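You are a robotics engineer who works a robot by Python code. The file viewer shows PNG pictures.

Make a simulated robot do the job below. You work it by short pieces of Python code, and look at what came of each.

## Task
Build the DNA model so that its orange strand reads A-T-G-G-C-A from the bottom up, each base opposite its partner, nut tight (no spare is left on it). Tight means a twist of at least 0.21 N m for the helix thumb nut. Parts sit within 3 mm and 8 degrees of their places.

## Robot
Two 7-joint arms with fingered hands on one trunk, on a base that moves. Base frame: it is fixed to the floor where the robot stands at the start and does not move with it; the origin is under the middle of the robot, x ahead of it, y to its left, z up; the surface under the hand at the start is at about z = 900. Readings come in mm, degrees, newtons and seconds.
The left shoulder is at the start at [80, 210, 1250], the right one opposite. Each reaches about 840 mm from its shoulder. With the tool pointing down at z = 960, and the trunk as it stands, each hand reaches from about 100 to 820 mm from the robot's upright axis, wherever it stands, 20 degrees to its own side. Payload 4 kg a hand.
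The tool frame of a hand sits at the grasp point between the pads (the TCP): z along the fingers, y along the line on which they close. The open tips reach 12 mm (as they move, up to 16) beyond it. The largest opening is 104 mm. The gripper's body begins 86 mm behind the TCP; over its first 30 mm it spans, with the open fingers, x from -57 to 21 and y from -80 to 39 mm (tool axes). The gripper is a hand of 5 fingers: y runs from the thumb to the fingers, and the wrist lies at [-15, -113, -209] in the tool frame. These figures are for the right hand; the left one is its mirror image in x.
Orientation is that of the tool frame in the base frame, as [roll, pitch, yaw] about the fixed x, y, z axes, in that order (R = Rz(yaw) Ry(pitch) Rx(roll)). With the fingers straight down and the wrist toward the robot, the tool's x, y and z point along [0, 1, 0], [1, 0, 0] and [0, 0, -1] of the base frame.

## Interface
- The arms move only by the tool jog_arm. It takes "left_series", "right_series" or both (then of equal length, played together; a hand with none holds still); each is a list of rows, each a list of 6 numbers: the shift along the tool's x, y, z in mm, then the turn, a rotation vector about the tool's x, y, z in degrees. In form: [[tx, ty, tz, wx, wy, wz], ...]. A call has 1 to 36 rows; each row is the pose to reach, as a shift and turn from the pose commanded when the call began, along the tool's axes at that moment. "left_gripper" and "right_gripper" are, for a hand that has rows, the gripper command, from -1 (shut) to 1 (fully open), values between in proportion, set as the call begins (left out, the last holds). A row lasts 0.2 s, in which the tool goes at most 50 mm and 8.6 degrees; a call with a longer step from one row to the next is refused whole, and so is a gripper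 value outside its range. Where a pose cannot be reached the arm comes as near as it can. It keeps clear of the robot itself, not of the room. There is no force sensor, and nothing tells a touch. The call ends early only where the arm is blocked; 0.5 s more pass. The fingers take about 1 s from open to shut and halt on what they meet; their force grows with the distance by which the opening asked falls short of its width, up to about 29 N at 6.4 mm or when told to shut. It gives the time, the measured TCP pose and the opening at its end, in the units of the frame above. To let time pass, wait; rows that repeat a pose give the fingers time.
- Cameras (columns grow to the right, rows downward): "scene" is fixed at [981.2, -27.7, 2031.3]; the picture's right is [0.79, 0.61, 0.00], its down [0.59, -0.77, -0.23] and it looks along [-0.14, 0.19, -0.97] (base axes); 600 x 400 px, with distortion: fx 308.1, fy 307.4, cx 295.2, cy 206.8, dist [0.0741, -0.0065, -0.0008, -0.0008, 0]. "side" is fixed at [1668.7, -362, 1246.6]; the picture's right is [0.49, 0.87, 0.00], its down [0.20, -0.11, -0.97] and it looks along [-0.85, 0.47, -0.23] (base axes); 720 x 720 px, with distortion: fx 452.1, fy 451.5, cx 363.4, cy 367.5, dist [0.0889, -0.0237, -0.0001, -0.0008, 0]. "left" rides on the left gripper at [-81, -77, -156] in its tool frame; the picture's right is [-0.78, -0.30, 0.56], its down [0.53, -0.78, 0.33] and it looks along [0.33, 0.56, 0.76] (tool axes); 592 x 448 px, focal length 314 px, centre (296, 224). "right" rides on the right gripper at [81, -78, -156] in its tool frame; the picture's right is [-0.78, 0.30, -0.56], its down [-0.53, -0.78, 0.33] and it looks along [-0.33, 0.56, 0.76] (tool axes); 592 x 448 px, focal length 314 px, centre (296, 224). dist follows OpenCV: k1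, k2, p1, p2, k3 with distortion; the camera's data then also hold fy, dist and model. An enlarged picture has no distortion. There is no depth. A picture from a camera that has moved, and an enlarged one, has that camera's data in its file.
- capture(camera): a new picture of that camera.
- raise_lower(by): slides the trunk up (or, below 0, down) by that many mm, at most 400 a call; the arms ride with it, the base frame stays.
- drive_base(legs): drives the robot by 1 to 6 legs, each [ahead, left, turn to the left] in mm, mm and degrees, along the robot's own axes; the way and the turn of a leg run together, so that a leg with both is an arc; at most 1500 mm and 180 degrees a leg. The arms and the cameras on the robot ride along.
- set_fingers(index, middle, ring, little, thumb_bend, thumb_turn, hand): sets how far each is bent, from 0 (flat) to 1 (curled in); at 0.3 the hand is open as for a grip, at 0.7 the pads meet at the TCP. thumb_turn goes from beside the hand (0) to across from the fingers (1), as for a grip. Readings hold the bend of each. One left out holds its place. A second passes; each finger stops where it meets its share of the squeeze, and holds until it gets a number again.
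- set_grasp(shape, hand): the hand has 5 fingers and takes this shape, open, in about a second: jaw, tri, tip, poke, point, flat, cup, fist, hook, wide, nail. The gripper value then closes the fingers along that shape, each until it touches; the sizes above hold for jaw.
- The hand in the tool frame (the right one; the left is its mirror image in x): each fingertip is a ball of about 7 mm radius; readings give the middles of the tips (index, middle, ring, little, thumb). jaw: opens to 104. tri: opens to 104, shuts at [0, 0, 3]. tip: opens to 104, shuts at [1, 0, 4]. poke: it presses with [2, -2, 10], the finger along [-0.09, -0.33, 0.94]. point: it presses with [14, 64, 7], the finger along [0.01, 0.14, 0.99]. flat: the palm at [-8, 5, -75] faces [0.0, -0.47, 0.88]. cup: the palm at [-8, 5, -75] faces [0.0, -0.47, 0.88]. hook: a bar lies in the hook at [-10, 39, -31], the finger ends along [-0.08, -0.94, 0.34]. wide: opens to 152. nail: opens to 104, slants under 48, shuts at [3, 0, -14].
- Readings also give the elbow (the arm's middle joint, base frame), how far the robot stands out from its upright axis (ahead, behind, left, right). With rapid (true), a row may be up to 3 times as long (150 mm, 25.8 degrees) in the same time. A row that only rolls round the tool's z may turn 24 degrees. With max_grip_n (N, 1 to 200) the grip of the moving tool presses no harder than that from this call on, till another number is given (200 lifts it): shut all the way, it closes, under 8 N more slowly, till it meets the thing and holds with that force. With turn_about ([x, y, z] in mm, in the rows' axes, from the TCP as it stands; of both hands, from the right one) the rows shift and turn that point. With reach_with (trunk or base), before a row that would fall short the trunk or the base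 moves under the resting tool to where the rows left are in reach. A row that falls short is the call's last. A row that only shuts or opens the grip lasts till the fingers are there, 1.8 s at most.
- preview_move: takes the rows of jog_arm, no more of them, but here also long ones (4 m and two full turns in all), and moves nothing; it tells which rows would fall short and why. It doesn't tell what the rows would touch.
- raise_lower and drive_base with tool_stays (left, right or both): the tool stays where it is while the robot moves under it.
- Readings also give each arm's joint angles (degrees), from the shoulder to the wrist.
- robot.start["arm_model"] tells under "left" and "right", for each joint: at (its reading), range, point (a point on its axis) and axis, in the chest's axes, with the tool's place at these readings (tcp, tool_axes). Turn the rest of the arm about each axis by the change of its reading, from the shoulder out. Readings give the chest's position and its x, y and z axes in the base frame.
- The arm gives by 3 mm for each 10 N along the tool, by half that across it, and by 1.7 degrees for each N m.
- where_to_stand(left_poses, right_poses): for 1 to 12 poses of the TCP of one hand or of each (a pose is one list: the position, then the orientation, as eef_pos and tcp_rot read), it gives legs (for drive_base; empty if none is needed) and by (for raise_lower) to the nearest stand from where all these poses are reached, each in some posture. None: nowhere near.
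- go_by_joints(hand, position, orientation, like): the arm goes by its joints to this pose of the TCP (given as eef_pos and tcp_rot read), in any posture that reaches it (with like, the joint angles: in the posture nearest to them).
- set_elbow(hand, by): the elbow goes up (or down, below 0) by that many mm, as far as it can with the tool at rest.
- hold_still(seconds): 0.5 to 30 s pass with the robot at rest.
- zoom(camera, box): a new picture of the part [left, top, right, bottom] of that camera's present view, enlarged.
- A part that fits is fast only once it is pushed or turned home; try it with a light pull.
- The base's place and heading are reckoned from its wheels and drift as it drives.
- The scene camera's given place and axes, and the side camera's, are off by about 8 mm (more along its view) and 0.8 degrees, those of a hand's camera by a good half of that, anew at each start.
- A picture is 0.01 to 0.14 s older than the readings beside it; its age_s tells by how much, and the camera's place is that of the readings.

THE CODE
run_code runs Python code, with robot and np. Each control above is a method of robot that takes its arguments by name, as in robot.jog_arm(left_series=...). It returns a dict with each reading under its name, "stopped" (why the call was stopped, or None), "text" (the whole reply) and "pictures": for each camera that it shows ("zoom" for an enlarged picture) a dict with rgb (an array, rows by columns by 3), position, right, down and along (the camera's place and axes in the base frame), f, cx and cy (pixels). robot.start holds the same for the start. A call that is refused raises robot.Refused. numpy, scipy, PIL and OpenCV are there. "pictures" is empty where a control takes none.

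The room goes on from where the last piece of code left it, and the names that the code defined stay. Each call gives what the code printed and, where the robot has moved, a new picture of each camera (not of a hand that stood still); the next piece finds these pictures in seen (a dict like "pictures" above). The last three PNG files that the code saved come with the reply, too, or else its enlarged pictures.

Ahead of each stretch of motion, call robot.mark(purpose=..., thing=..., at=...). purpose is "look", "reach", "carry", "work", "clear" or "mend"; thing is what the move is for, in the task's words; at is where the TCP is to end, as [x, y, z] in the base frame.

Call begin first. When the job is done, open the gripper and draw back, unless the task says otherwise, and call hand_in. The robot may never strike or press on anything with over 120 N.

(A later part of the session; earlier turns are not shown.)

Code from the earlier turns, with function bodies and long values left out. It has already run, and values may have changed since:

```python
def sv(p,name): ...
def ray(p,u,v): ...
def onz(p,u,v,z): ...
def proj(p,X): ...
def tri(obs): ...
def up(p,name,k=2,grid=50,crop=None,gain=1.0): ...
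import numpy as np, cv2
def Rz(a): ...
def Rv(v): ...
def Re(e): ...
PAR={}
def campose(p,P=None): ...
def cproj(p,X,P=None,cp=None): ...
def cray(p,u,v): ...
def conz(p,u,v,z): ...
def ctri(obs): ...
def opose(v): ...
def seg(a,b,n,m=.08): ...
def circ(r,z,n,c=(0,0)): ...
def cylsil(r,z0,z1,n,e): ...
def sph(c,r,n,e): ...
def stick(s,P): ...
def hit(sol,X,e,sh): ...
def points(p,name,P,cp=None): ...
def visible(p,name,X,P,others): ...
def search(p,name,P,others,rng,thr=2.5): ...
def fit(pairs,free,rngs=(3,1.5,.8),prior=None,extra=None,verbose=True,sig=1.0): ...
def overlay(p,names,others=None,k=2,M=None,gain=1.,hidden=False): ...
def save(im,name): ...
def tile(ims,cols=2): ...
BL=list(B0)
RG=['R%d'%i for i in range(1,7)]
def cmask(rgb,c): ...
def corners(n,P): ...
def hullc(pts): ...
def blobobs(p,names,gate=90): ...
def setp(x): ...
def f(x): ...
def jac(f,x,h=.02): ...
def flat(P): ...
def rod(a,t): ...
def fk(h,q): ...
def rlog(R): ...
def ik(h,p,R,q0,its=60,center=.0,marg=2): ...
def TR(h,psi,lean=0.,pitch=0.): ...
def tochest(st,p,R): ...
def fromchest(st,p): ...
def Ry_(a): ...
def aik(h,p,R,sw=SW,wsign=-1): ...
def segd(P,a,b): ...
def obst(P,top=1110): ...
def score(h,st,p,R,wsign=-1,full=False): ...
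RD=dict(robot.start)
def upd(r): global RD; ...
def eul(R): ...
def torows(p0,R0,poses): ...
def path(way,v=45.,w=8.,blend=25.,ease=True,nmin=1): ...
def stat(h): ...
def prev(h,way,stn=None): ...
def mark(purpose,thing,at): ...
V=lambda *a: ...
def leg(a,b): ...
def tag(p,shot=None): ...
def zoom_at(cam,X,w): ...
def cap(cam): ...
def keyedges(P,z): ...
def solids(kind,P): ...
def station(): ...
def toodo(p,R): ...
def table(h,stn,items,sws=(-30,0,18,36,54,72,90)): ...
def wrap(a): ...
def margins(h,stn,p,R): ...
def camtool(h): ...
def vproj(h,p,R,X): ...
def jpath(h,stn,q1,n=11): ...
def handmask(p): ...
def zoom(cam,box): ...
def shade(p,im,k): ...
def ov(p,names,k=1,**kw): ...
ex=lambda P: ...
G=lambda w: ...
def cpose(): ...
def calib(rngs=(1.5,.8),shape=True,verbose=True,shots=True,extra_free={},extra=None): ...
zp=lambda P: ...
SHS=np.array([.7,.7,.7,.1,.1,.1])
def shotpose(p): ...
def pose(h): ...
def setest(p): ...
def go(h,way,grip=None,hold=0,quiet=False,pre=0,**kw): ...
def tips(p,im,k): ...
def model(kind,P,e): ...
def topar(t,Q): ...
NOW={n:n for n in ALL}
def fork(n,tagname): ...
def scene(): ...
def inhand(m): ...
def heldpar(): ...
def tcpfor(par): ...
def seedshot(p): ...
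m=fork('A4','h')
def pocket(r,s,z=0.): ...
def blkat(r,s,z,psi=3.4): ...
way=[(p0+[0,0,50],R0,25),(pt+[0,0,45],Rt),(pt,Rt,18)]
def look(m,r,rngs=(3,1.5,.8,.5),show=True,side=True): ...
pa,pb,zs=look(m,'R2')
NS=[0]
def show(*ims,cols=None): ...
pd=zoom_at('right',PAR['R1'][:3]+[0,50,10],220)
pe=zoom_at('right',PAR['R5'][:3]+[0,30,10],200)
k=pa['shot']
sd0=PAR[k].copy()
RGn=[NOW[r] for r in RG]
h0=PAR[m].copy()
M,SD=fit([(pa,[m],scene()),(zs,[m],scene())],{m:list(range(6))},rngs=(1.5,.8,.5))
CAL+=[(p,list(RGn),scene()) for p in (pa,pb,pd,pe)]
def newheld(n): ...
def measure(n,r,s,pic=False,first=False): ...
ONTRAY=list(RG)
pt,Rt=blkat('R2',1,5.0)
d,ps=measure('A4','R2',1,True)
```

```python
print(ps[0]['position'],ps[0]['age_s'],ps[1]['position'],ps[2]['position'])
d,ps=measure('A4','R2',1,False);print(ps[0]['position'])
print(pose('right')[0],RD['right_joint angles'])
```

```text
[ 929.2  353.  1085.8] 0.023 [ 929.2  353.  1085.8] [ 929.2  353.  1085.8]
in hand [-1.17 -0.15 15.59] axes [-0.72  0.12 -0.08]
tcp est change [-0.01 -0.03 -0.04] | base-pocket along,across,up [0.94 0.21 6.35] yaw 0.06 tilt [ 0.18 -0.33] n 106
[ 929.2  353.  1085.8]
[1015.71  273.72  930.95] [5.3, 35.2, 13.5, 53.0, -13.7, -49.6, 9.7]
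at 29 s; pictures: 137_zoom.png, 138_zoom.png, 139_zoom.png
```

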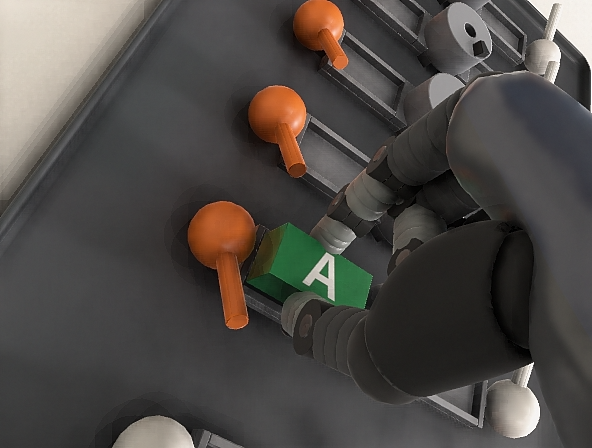

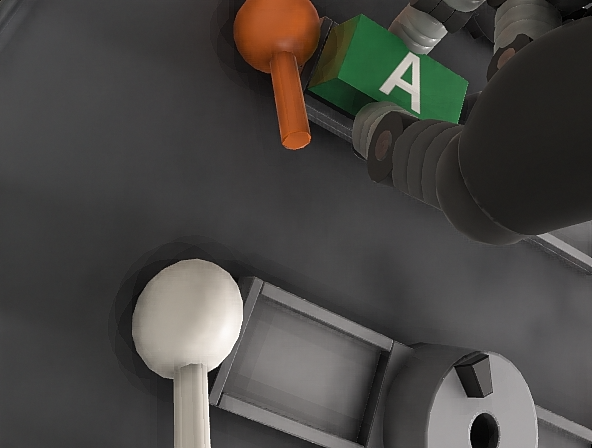

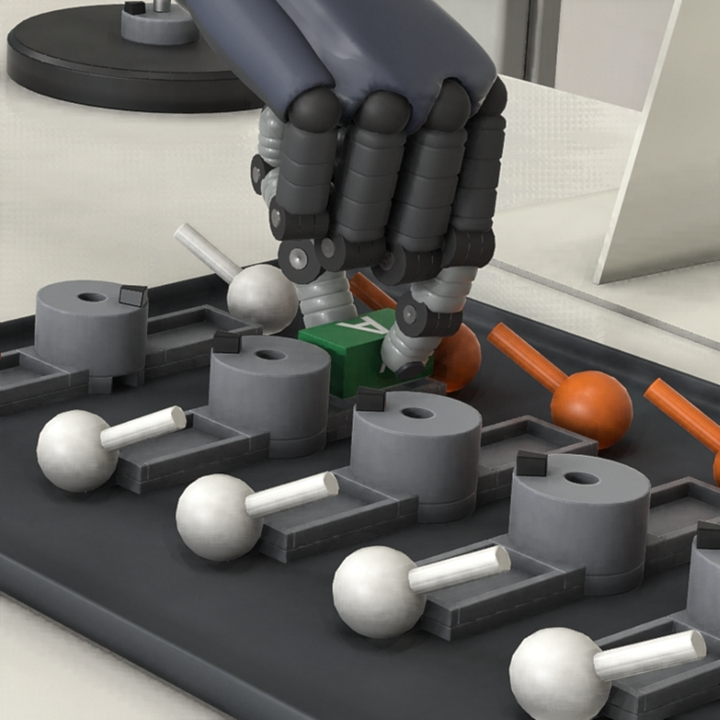

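```python
def step(n,r,s,z,v=3,**kw):
    pt,Rt=blkat(r,s,z);p0,R0=pose('right');print('cmd',pt-p0,np.degrees(rlog(Rt@R0.T)))
    go('right',[(pt,Rt)],v=v,quiet=True,**kw);print(RD['right_joint angles'],RD['chest position'])
step('A4','R2',1,3.6,v=1.5)
d,ps=measure('A4','R2',1,True)
```

```text
cmd [ 0.36 -0.87 -2.75] [-0.18  0.33 -0.06]
[5.6, 35.8, 13.5, 51.7, -14.1, -49.4, 9.8] [292.7, 287.6, 1390.2]
in hand [-1.06 -0.24 15.48] axes [-0.9   0.14  0.13]
tcp est change [ 0.68 -0.19 -0.34] | base-pocket along,across,up [-0.16 -0.57  3.38] yaw -0.13 tilt [-0.14  0.22] n 78
at 30 s; pictures: scene, side, v007.png
```

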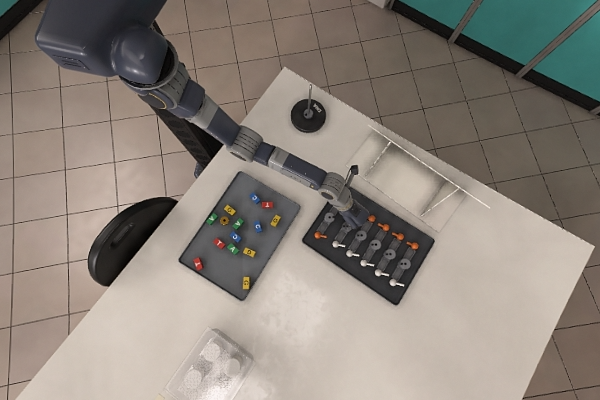

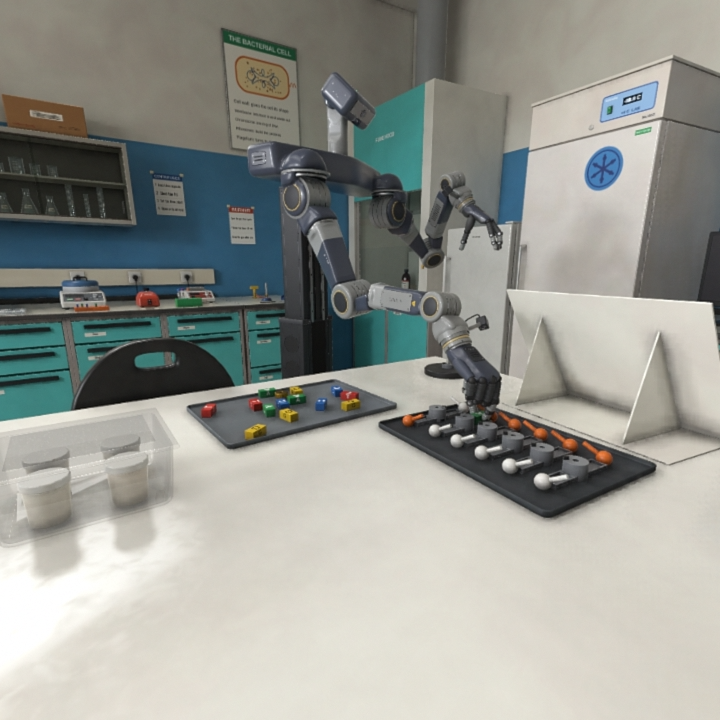

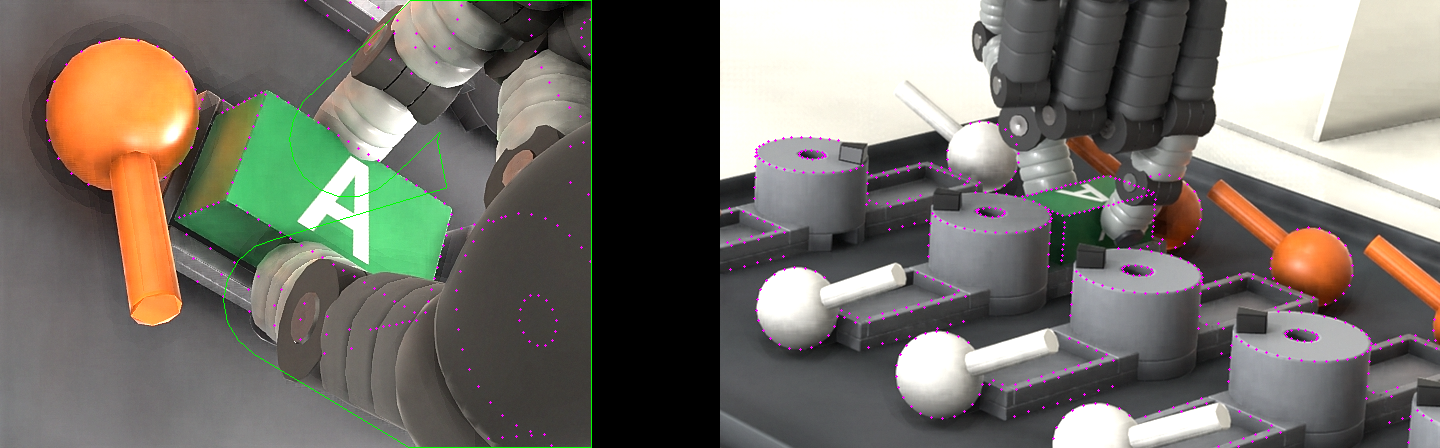

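```python
def shift(dv,v=2,**kw):
    p0,R0=pose('right');print('cmd',np.array(dv));go('right',[(p0+dv,R0)],v=v,quiet=True,**kw);print(RD['right_joint angles'],RD['chest position'])
R_before=pose('right')[1]
shift(Rz(93.4)@V(.1,.45,-3.2),v=1.7)
d,ps=measure('A4','R2',1,True);print(np.degrees(rlog(pose('right')[1]@R_before.T)))
```

```text
cmd [-0.46  0.07 -3.2 ]
[5.6, 35.7, 13.5, 51.4, -14.0, -49.0, 9.8] [292.5, 287.5, 1390.2]
in hand [-0.99 -0.28 15.39] axes [-0.94  0.17 -0.1 ]
tcp est change [ 0.1  -0.46  0.54] | base-pocket along,across,up [-0.45 -0.15  0.8 ] yaw 0.11 tilt [-0.13  0.28] n 70
[-0.02  0.02 -0.  ]
at 31 s; pictures: scene, side, v009.png
```

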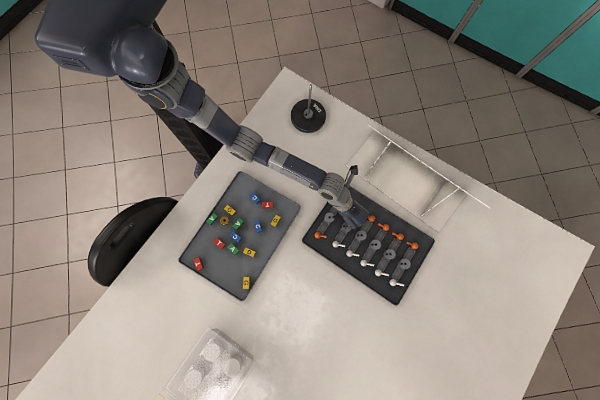

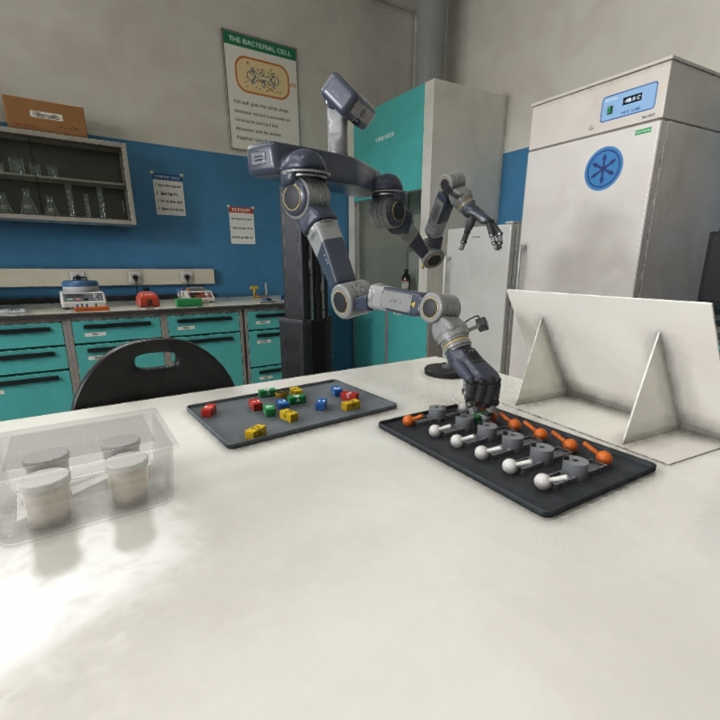

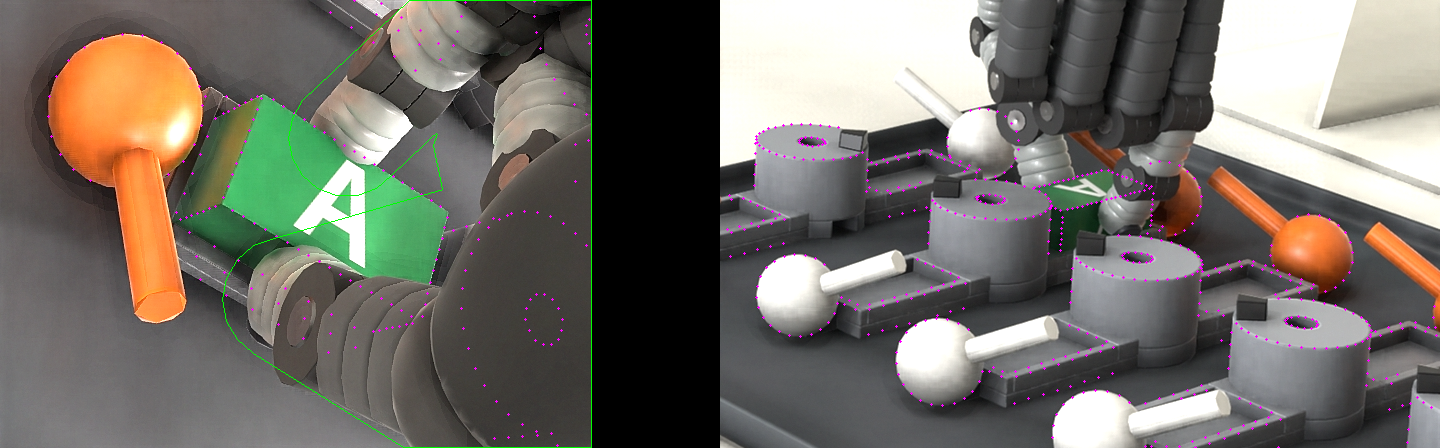

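```python
zt_=zoom('scene',[175,240,250,305]);zt2=zoom('side',[180,385,260,455])
im=ov(zt_,scene(),k=2)
def drawpts(p,im,X,k,r=8,col=(0,255,255)):
    o,_=campose(p)
    for x in np.atleast_2d(X):
        c=cproj(p,x)[0];cv2.circle(im,(int((c[0]+.5)*k),int((c[1]+.5)*k)),max(1,int(r*k*p['f']/np.linalg.norm(x-o))),col,1)
    return im
def fingers(n,psi,off=0,half=23):
    c=PAR[n][:3]+Rz(psi+90)@V(off,0,0);d=Rz(psi)@V(half,0,0);return np.array([c+d,c-d])+[0,0,8]
drawpts(zt_,im,fingers('T3',PAR['T3'][3]-270),2);drawpts(zt_,im,fingers('G4',PAR['G4'][3]-90),2);drawpts(zt_,im,fingers('T2',-90),2);drawpts(zt_,im,fingers('A3',-96),2)
im2=ov(zt2,scene(),k=1)
show(im);show(im2)
```

```text
at 31 s; pictures: v010.png, v011.png
```

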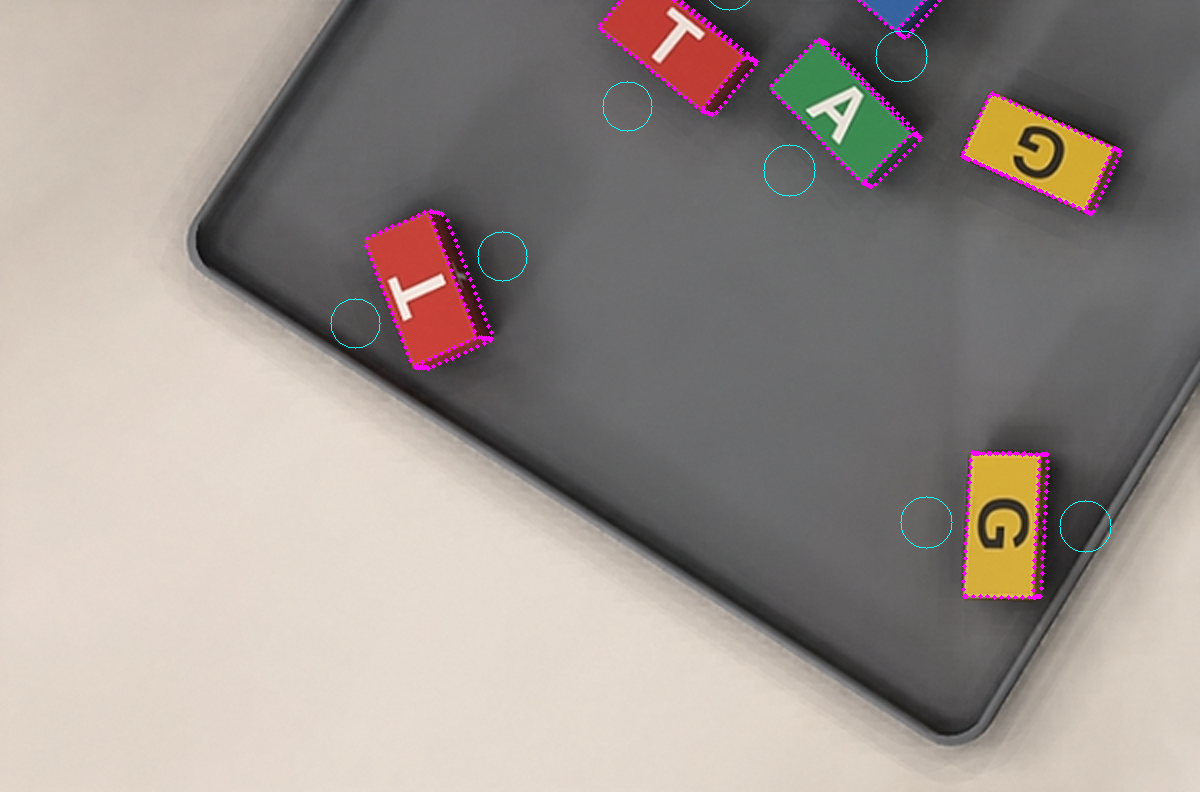

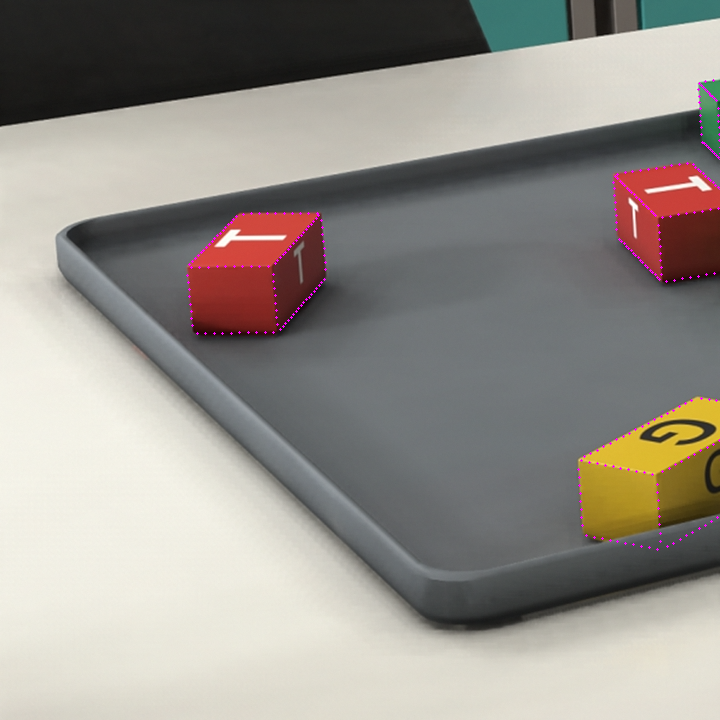

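```python
GZ=920.8
def reachway(n,psi,off=0.,up=45,lean=0.,pitch=0.):
    p0,R0=pose('right');pg=V(*PAR[NOW[n]][:2],GZ)+Rz(psi+90)@V(off,0,0);R=TR('right',psi,lean,pitch)
    return [(p0+[0,0,up],R0,22),(pg+[0,0,48],R),(pg,R,20)]
way=reachway('T3',PAR['T3'][3]-270,off=-3);print(way[-1][0],PAR['T3']);print(prev('right',[w[:2] for w in way]))
```

```text
[ 675.55 -197.21  920.8 ] [ 678.21 -198.59  905.66  152.44    0.      0.  ]
every row is in reach
right fingertips at the last pose, as now bent (base frame): [[668.0, -207.0, 916.0], [669.0, -188.0, 979.0], [655.0, -179.0, 985.0], [645.0, -172.0, 990.0], [682.0, -180.0, 917.0]]
at 31 s; pictures: scene, side
```

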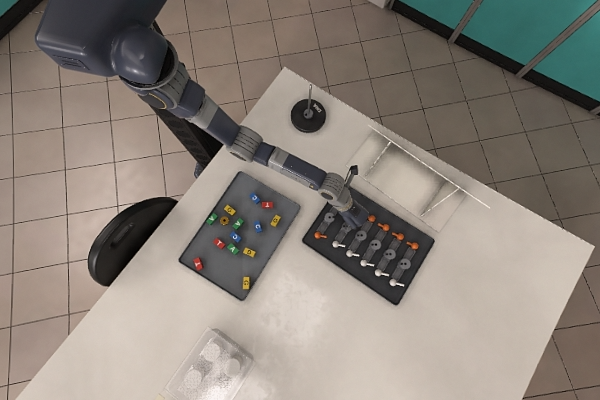

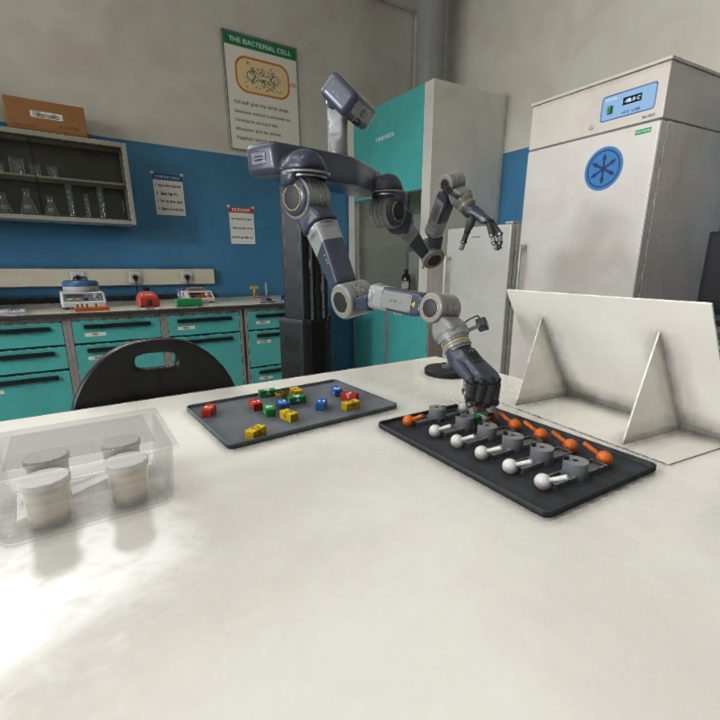

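```python
shift(V(0,.2,-1.3))
mark('reach','base T for the white pocket of the first rung',way[-1][0])
way=reachway('T3',PAR['T3'][3]-270,off=-3);pg,Rg=way[-1][:2]
go('right',way[:2]+[(pg+[0,0,14],Rg,20)],grip=G(30),pre=2)
ONBL=[n for n in BL if n!='A4']
def locate(n,pic=False,names=None,ws=(150,330)):
    cap('right');X=PAR[NOW[n]][:3]+[0,0,8];ps=[zoom_at('right',X,w) for w in ws]+[zoom('right',[0,0,592,448])];seedshot(ps[0]);k=ps[0]['shot'];sd0=PAR[k].copy()
    names=names or [NOW[q] for q in ONBL];e0,R0=pose('right')
    M,SD=fit([(p,names,scene()) for p in ps],{k:list(range(6))},rngs=(4,2,1,.5),prior={k:(sd0,SHS*V(3,3,3,2,2,2))},verbose=False);setest(ps[0])
    print('tcp true-est',pose('right')[0]-e0,np.degrees(rlog(pose('right')[1]@R0.T)),'shot',PAR[k],'sd',SD[k][:3],'med',np.median(np.abs(np.concatenate([m['r']*m['mm'] for m in M]))).round(3))
    if pic: show(*[ov(p,scene(),gain=1.5) for p in ps[:2]])
    return ps
ps=locate('T3',True)
def checkrung(r,blks,pic=True):
    """refit a rung on the tray and its bases with the fixed cameras"""
    NS[0]+=1;m=fork(r,'c%d'%NS[0]);X=PAR[m][:3]+[0,0,10];ms=[]
    for n,s in blks:
        b=fork(n,'c%d'%NS[0]);PAR[b]=np.array([*pocket(r,s),PAR[m][3],0,0]);ms.append(b)
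    za_=zoom_at('scene',X,80);zb_=zoom_at('side',X,120);o=PAR[m].copy()
    fit([(p,[m]+ms,scene()) for p in (za_,zb_)],{m:[0,1,3],**{b:list(range(6)) for b in ms}},rngs=(2,1,.6),verbose=False)
    print(r,'moved',PAR[m]-o)
    for (n,s),b in zip(blks,ms): print(' ',n,'in pocket',(PAR[b][:3]-pocket(r,s))@Rz(PAR[m][3]),'yaw %.1f'%(PAR[b][3]-PAR[m][3]),PAR[b][4:])
    if pic: show(overlay(za_,[m]+ms,scene(),k=1,gain=1.3),overlay(zb_,[m]+ms,scene(),k=1,gain=1.3)[150:570])
checkrung('R2',[('A4',1)])
```

```text
cmd [ 0.   0.2 -1.3]
[5.6, 35.6, 13.5, 51.3, -14.1, -48.7, 9.9] [292.2, 287.4, 1390.2]
right t 38.0 tcp [ 675.55 -197.21  934.8 ] psi -117.6 w 29.3 q [ 32  16  45  84 -45 -80  68] elb [ 526  143 1098] chest [291.4, 286.5, 1390.1]
   rows 23 reading-target [-0.8  -0.05 -2.5 ] [ 0.22 -0.    0.04]
tcp true-est [-1.26  0.74 -2.85] [-0.   -0.05  0.18] shot [-0.75  2.18  0.44 -0.34 -0.08  0.22] sd [0.54, 0.59, 0.47] med 0.045
R2 moved [ 0.05  0.13  0.   -0.07  0.    0.  ]
  A4 in pocket [-0.12  0.49  0.56] yaw -0.0 [-0.09  0.3 ]
at 38 s; pictures: scene, right, side, v012.png, v014.png
```

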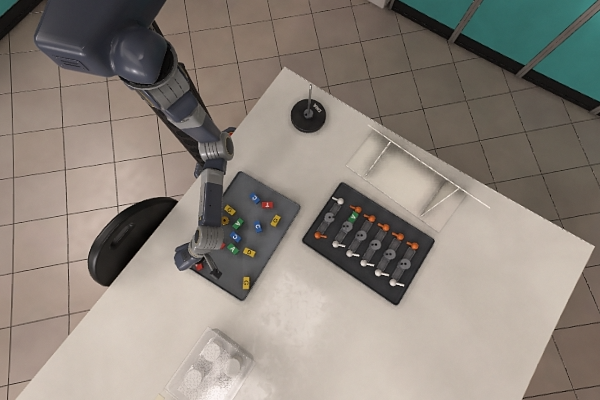

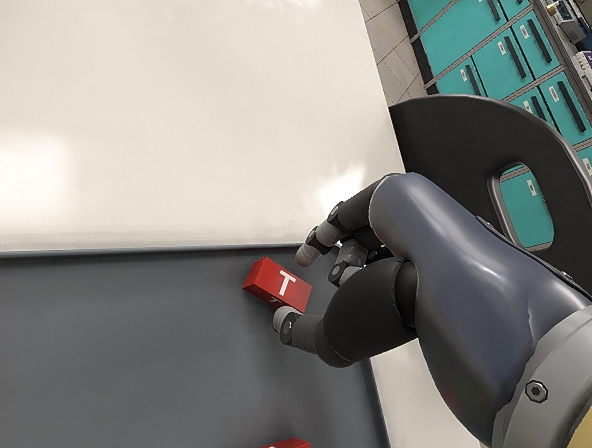

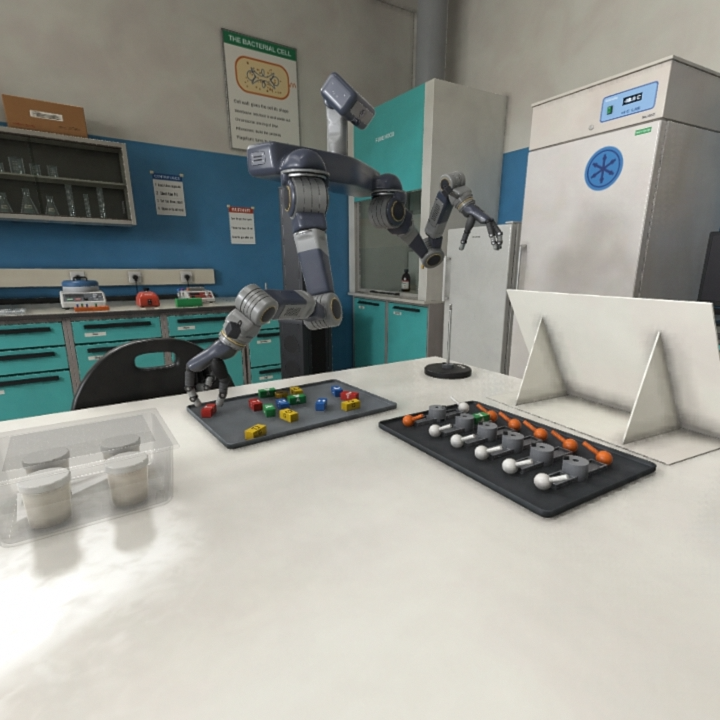

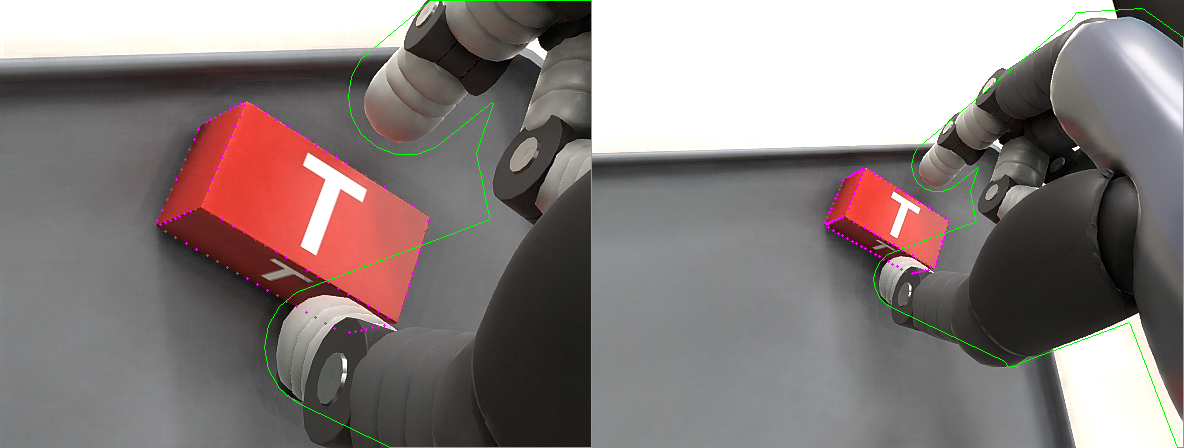

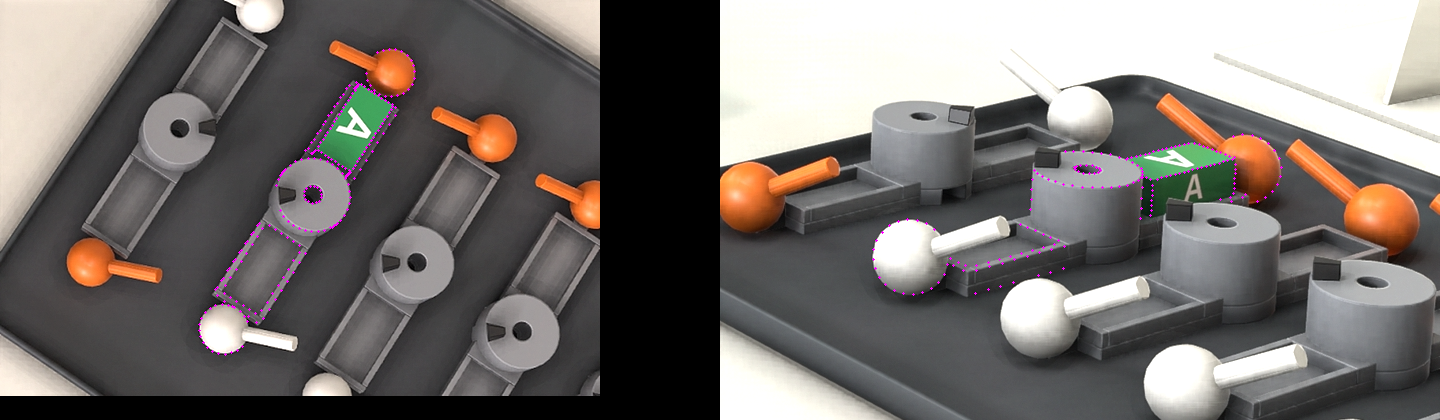

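```python
CAL+=[(p,[NOW[q] for q in ONBL],scene()) for p in ps[:2]]
def grab(n,psi,off=0.,pic=False,F=10,lean=0.,pitch=0.):
    pg=V(*PAR[NOW[n]][:2],GZ)+Rz(psi+90)@V(off,0,0);R=TR('right',psi,lean,pitch)
    go('right',[(pg,R)],v=8,quiet=True)
    go('right',[],grip=-1,pre=1,max_grip_n=F,quiet=True);print('width',RD['right_width'],RD['right_fingertips'][0],RD['right_fingertips'][4])
    ONBL.remove(n);m=newheld(n);h0=PAR[m].copy()
    cap('right');pa=zoom_at('right',PAR[m][:3]+[0,0,8],130);zs=zoom_at('side',PAR[m][:3]+[0,0,8],100);zc=zoom_at('scene',PAR[m][:3]+[0,0,8],80);seedshot(pa);k=pa['shot'];sd0=PAR[k].copy()
    M,SD=fit([(p,[m],scene()) for p in (pa,zs,zc)],{m:list(range(6)),k:[0,1,2]},rngs=(3,1.5,.8,.5),prior={m:(h0+[0,0,.6,0,0,0],V(1.5,1.5,.6,3,2,2)),k:(sd0,V(1,1,1,1,1,1))},verbose=False)
    e0=pose('right')[0];setest(pa);print('base moved',PAR[m]-h0,'tcp',pose('right')[0]-e0);inhand(m)
    if pic: show(ov(pa,scene(),gain=1.5),ov(zs,scene(),gain=1.3)[136:584])
def carryway(r,s,z=7.,psi=3.4):
    p0,R0=pose('right');pt,Rt=blkat(r,s,z,psi)
    return [(p0+[0,0,50],R0,25),(pt+[0,0,45],Rt),(pt,Rt,18)]
grab('T3',PAR['T3'][3]-270,off=-3,pic=True)
way=carryway('R2',-1);print(way[-1][0],prev('right',[w[:2] for w in way]).split('\n')[0])
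```

```text
width 15.9 [0.0, 13.0, 3.7] [-0.2, -15.9, 2.1]
base moved [ 0.65  1.07  0.23  0.24  1.41 -0.35] tcp [0.38 0.29 0.5 ]
in hand [ 2.88 -0.82 15.41] axes [ 1.41  0.34 -0.24]
[1021.66  186.75  931.43] every row is in reach
at 40 s; pictures: scene, right, side, v016.png
```

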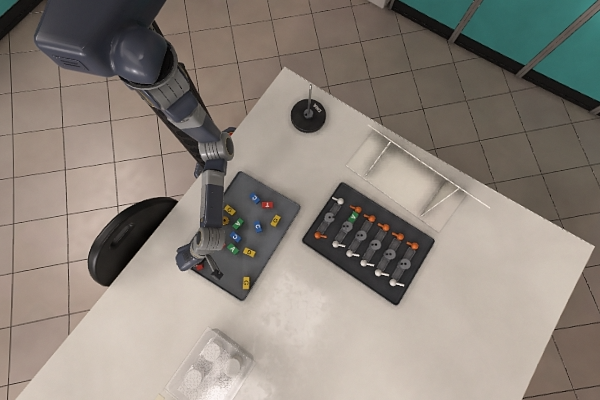

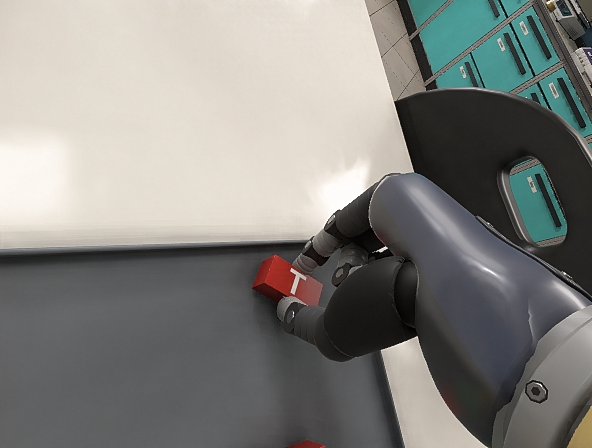

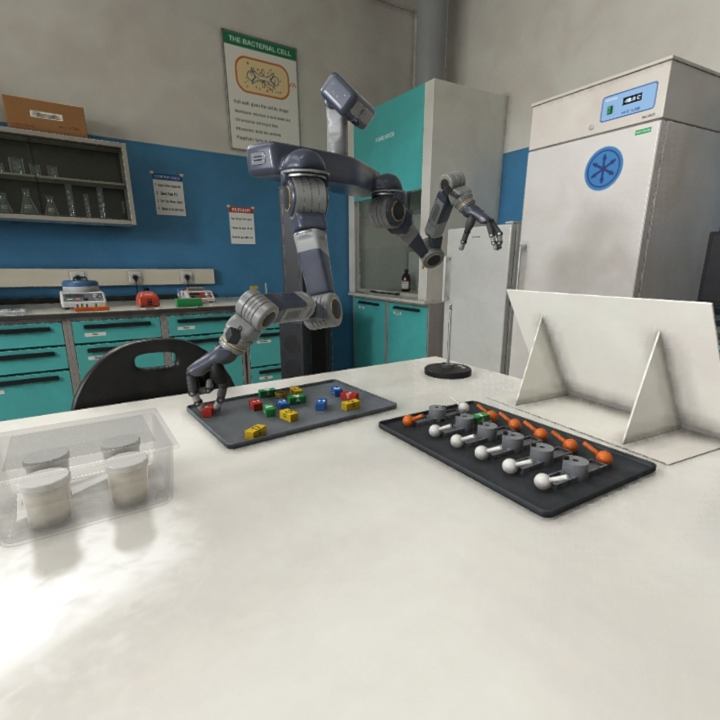

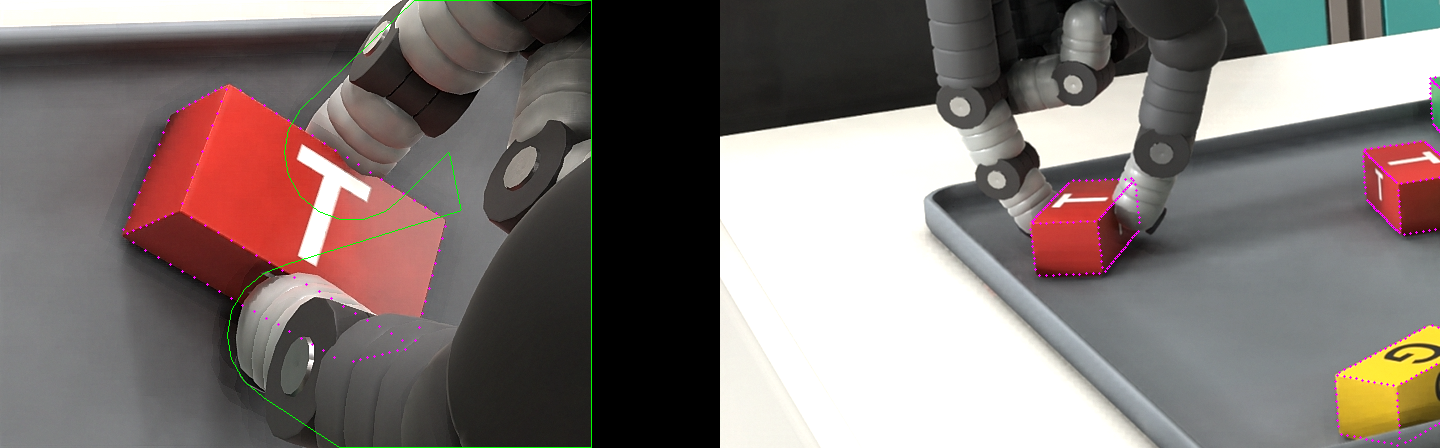

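```python
mark('carry','base T into the white pocket of the first rung',way[-1][0]-[0,0,6.5])
go('right',way)
d,ps=measure('T3','R2',-1,True,first=True)
```

```text
right t 45.2 tcp [1021.66  186.75  931.43] psi 3.1 w 16.4 q [ 15  34  16  55  -5 -50  -5] elb [ 603  174 1128] chest [292.0, 288.0, 1389.6]
   rows 22 reading-target [ 2.75 -1.64 -0.43] [ 0.25  0.22 -0.42]
in hand [ 2.91 -1.13 15.45] axes [ 0.69 -0.04 -0.88]
tcp est change [ 1.13 -1.58 -0.71] | base-pocket along,across,up [-1.56 -0.71  6.26] yaw 0.25 tilt [ 0.54 -0.56] n 118
at 45 s; pictures: scene, right, side, v018.png
```

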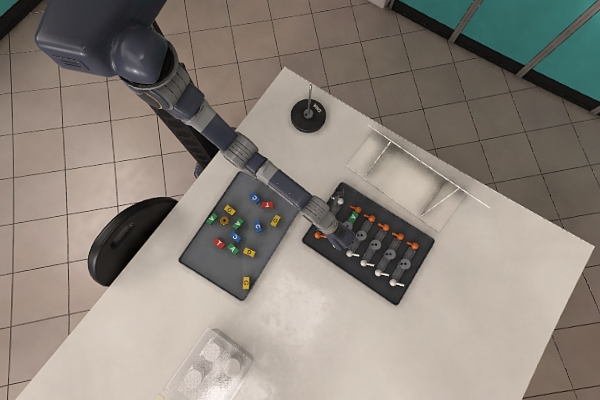

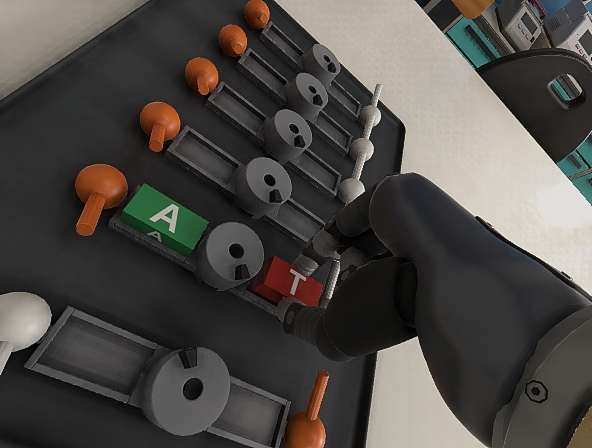

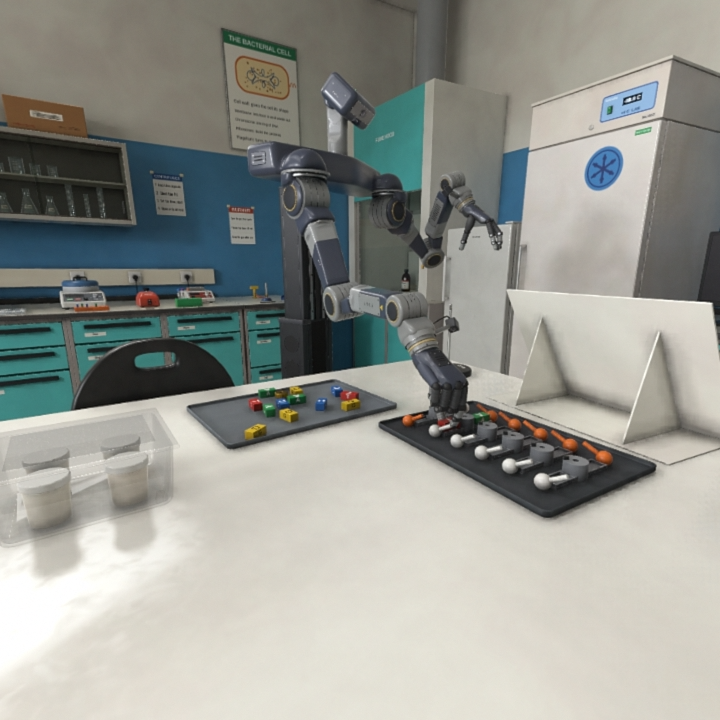

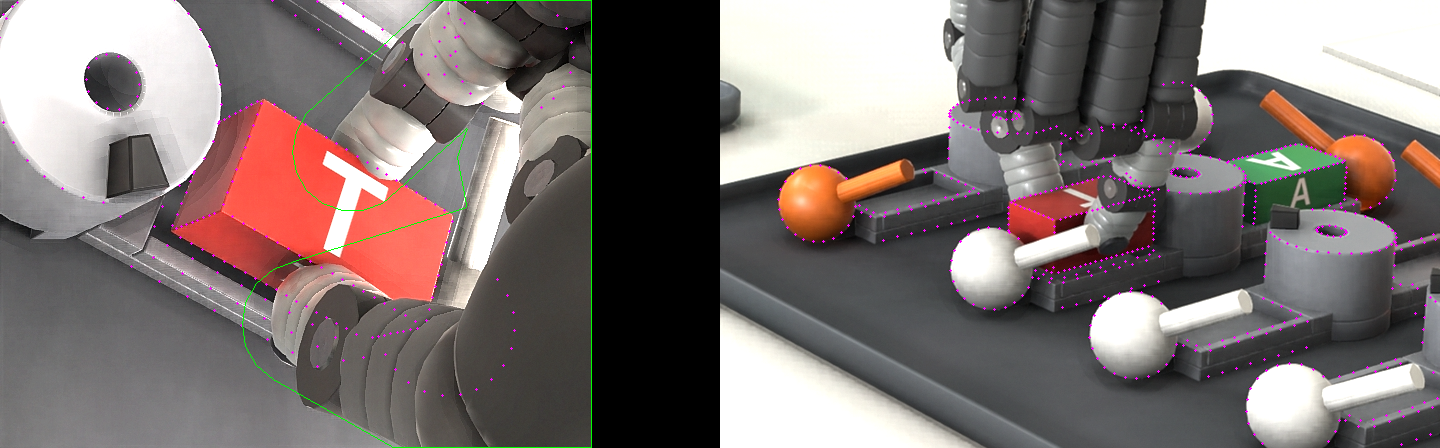

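```python
ex_=[zoom_at('right',pocket('R1',-1),170),zoom_at('right',PAR['R1'][:3]+[0,0,20],150),zoom_at('right',pocket('R3',1),150),zoom_at('right',PAR['R5'][:3]+[0,20,10],150)]
CAL+=[(p,[q for q in RG if q!='R2'],scene()) for p in list(ps[:3])+ex_]
M,SD=calib(rngs=(1.,.5),extra=zp,extra_free={'rung':list(range(12))})
show(*[ov(p,scene(),gain=1.8) for p in ex_[:3]])
```

```text
rng 1.0 n 18672 med|r| mm 0.09
rng 0.5 n 18666 med|r| mm 0.086
C1 [683.75 108.17 905.62 169.07   0.     0.  ] [0.83, 0.93, 0.29, 0.18]
R1 [948.81 216.77 904.52 -86.69   0.     0.  ] [1.11, 1.28, 0.29, 0.09]
R6 [1255.17  243.61  904.55   93.36    0.      0.  ] [1.4, 1.69, 0.3, 0.1]
N [650.38 -25.07 905.62   0.     0.     0.  ] [0.74, 0.87, 0.29]
ST [636.99 502.31 900.27 133.6    0.     0.  ] [1.2, 1.09, 0.2]
cam_scene [-3.24 -2.02 -2.73 -0.76  0.06 -0.02] [1.3, 1.53, 1.29, 0.06, 0.04, 0.08]
cam_side [-2.6   7.55 -4.15 -0.05  0.02  0.08] [2.21, 0.47, 1.84, 0.01, 0.08, 0.02]
cam_left [-0.79 -2.36 -9.46  0.13  0.37  0.41] [0.75, 0.77, 0.49, 0.06, 0.04, 0.07]
cam_right [-2.72 -2.84 -8.64  0.22  0.11 -0.21] [0.56, 0.57, 0.49, 0.05, 0.04, 0.07]
s1 [ 1.14  0.13 -0.21] [0.75, 0.98, 0.05]
sh_right_11.4 [ 0.19  0.62 -0.62  0.01  0.02 -0.1 ] 
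sh_right_5.1 [-0.06  0.35 -0.08 -0.   -0.02  0.01] 
sh_left_5.1 [ 0.13 -0.25  0.12 -0.03 -0.03 -0.01] 
sh_right_21.1 [ 0.35 -0.78  0.19 -0.06 -0.02  0.08] 
sh_right_28.6 [-0.98 -0.05 -0.52  0.02  0.02 -0.04] 
sh_right_38.0 [-0.07  0.2   0.24 -0.03  0.    0.01] 
sh_right_45.2 [ 0.43 -0.1   0.07 -0.06  0.05 -0.02] 
blk [39.93 19.93 16.4 ] [0.05, 0.03, 0.04]
rung [17.97 26.5   4.39 13.51 64.55  8.37 20.89 61.53 10.61 77.08 11.69 11.9 ] [0.03, 0.09, 0.03, 0.02, 0.08, 0.09, 0.05, 0.08, 0.03, 0.09, 0.09, 0.02]
stand [ 69.47  20.    17.93  10.47   4.01 207.97  16.  ] [0.11, 0.1, 0.2, 0.07, 0.41]
nut [15.45 16.59  9.    5.5   4.14] [0.06, 0.11, 0.18, 0.09]
at 45 s; pictures: v019.png
```

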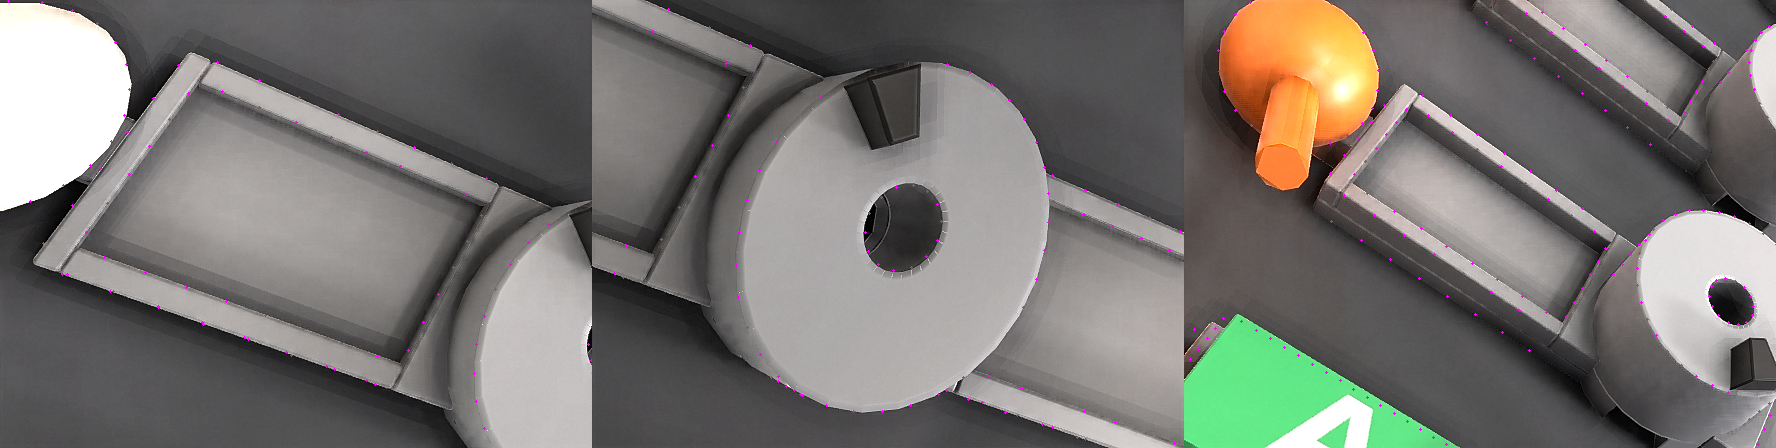

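```python
dz=PAR['rung'][1]-26
for i in (1,5,10): PAR['rung'][i]-=dz
for n in RG: PAR[n][2]+=dz
_m2=model
def model(kind,P,e):
    if kind!='rung': return _m2(kind,P,e)
    R,H,r,w,l,h,pi,po,pw,bx,bz,br=P['rung'];E=[circ(R,H,48),circ(r,H,16)]+cylsil(R,h+1,H,6,e)
    for s in (1,-1):
        E.append(sph([s*bx,0,bz],br,40,e))
        for t in (1,-1): E+=[seg([s*19,t*w,h],[s*l,t*w,h],10),seg([s*pi,t*pw,h],[s*po,t*pw,h],10)]
        E+=[seg([s*l,-w,h],[s*l,w,h],6),seg([s*po,-pw,h],[s*po,pw,h],8),seg([s*pi,-pw,h],[s*pi,pw,h],8)]
    return np.concatenate([a for a,b in E]),np.concatenate([b for a,b in E])
PAR[NOW['R2']][:]=PAR['R2'];PAR[NOW['A4']][:3]=pocket('R2',1,.5)+[-.4,0,0];setest(ps[0])
def measure(n,r,s,pic=False,first=False):
    m=newheld(n);cap('right');PAR[m]=heldpar();X=PAR[m][:3]
    pa=zoom_at('right',X+[0,0,4],150);pb=zoom_at('right',X+[30,25,0],300);pd=zoom_at('right',X+[-30,25,0],300);zs=zoom_at('side',X+[0,0,5],110)
    seedshot(pa);k=pa['shot'];sd0=PAR[k].copy();RGn=[NOW[q] for q in RG if q in ONTRAY];e0=pose('right')[0]
    NS[0]+=1;mr=fork(r,'m%d'%NS[0]);RGn=[NOW[q] for q in RG if q in ONTRAY];r0=PAR[mr].copy();zc=zoom_at('scene',r0[:3],90)
    pr=[(p,RGn,scene()) for p in (pa,pb,pd)]
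    if first: fit(pr,{k:list(range(6))},rngs=(4,2,1),prior={k:(sd0,SHS*3)},verbose=False)
    fit(pr+[(zs,[mr],scene()),(zc,[mr],scene())],{k:list(range(6)),mr:[0,1,3]},rngs=(1.5,.8,.5),prior={k:(sd0,SHS*2),mr:(r0,V(.3,.3,1,.3,1,1))},verbose=False);setest(pa)
    PAR[m]=heldpar();h0=PAR[m].copy()
    M,SD=fit([(pa,[m],scene()),(zs,[m],scene())],{m:list(range(6))},rngs=(1.5,.8,.5),prior={m:(h0,V(.5,.5,.5,1,1,1))},verbose=False);inhand(m)
    d=(PAR[m][:3]-pocket(r,s))@Rz(PAR[mr][3])
    print('tcp true-est',pose('right')[0]-e0,'rung moved',(PAR[mr]-r0)[[0,1,3]],'| along,across,up',d,'yaw %.2f'%((PAR[m][3]-PAR[mr][3]+90)%180-90),'tilt',PAR[m][4:],'n',sum(len(x['idx']) for x in M))
    if pic: show(ov(pa,scene(),gain=1.6),ov(zs,scene(),gain=1.3)[136:584])
    return d,(pa,pb,pd,zs)
d,ps=measure('T3','R2',-1,False)
def dip(r,d,z,gain=.85,v=1.8): shift(Rz(PAR[NOW[r]][3])@V(-d[0]*gain,-d[1]*gain,z-d[2]),v=v)
dip('R2',d,2.8)
d,ps=measure('T3','R2',-1,True)
```

```text
in hand [ 2.53 -1.01 15.36] axes [ 0.66 -0.08 -0.92]
tcp true-est [-0.01  0.14  0.1 ] rung moved [ 0.02  0.04 -0.05] | along,across,up [-1.38 -0.67  6.25] yaw 0.29 tilt [ 0.67 -0.56] n 124
cmd [-0.64  1.14 -3.45]
[14.8, 33.3, 16.3, 55.5, -4.9, -49.5, -5.2] [292.0, 288.1, 1389.6]
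in hand [ 2.49 -1.09 15.34] axes [ 0.94  0.07 -0.98]
tcp true-est [-0.82 -0.4   1.89] rung moved [-0.01  0.02 -0.02] | along,across,up [-0.63  0.81  4.7 ] yaw 0.35 tilt [ 0.46 -0.27] n 110
at 46 s; pictures: scene, side, v024.png
```

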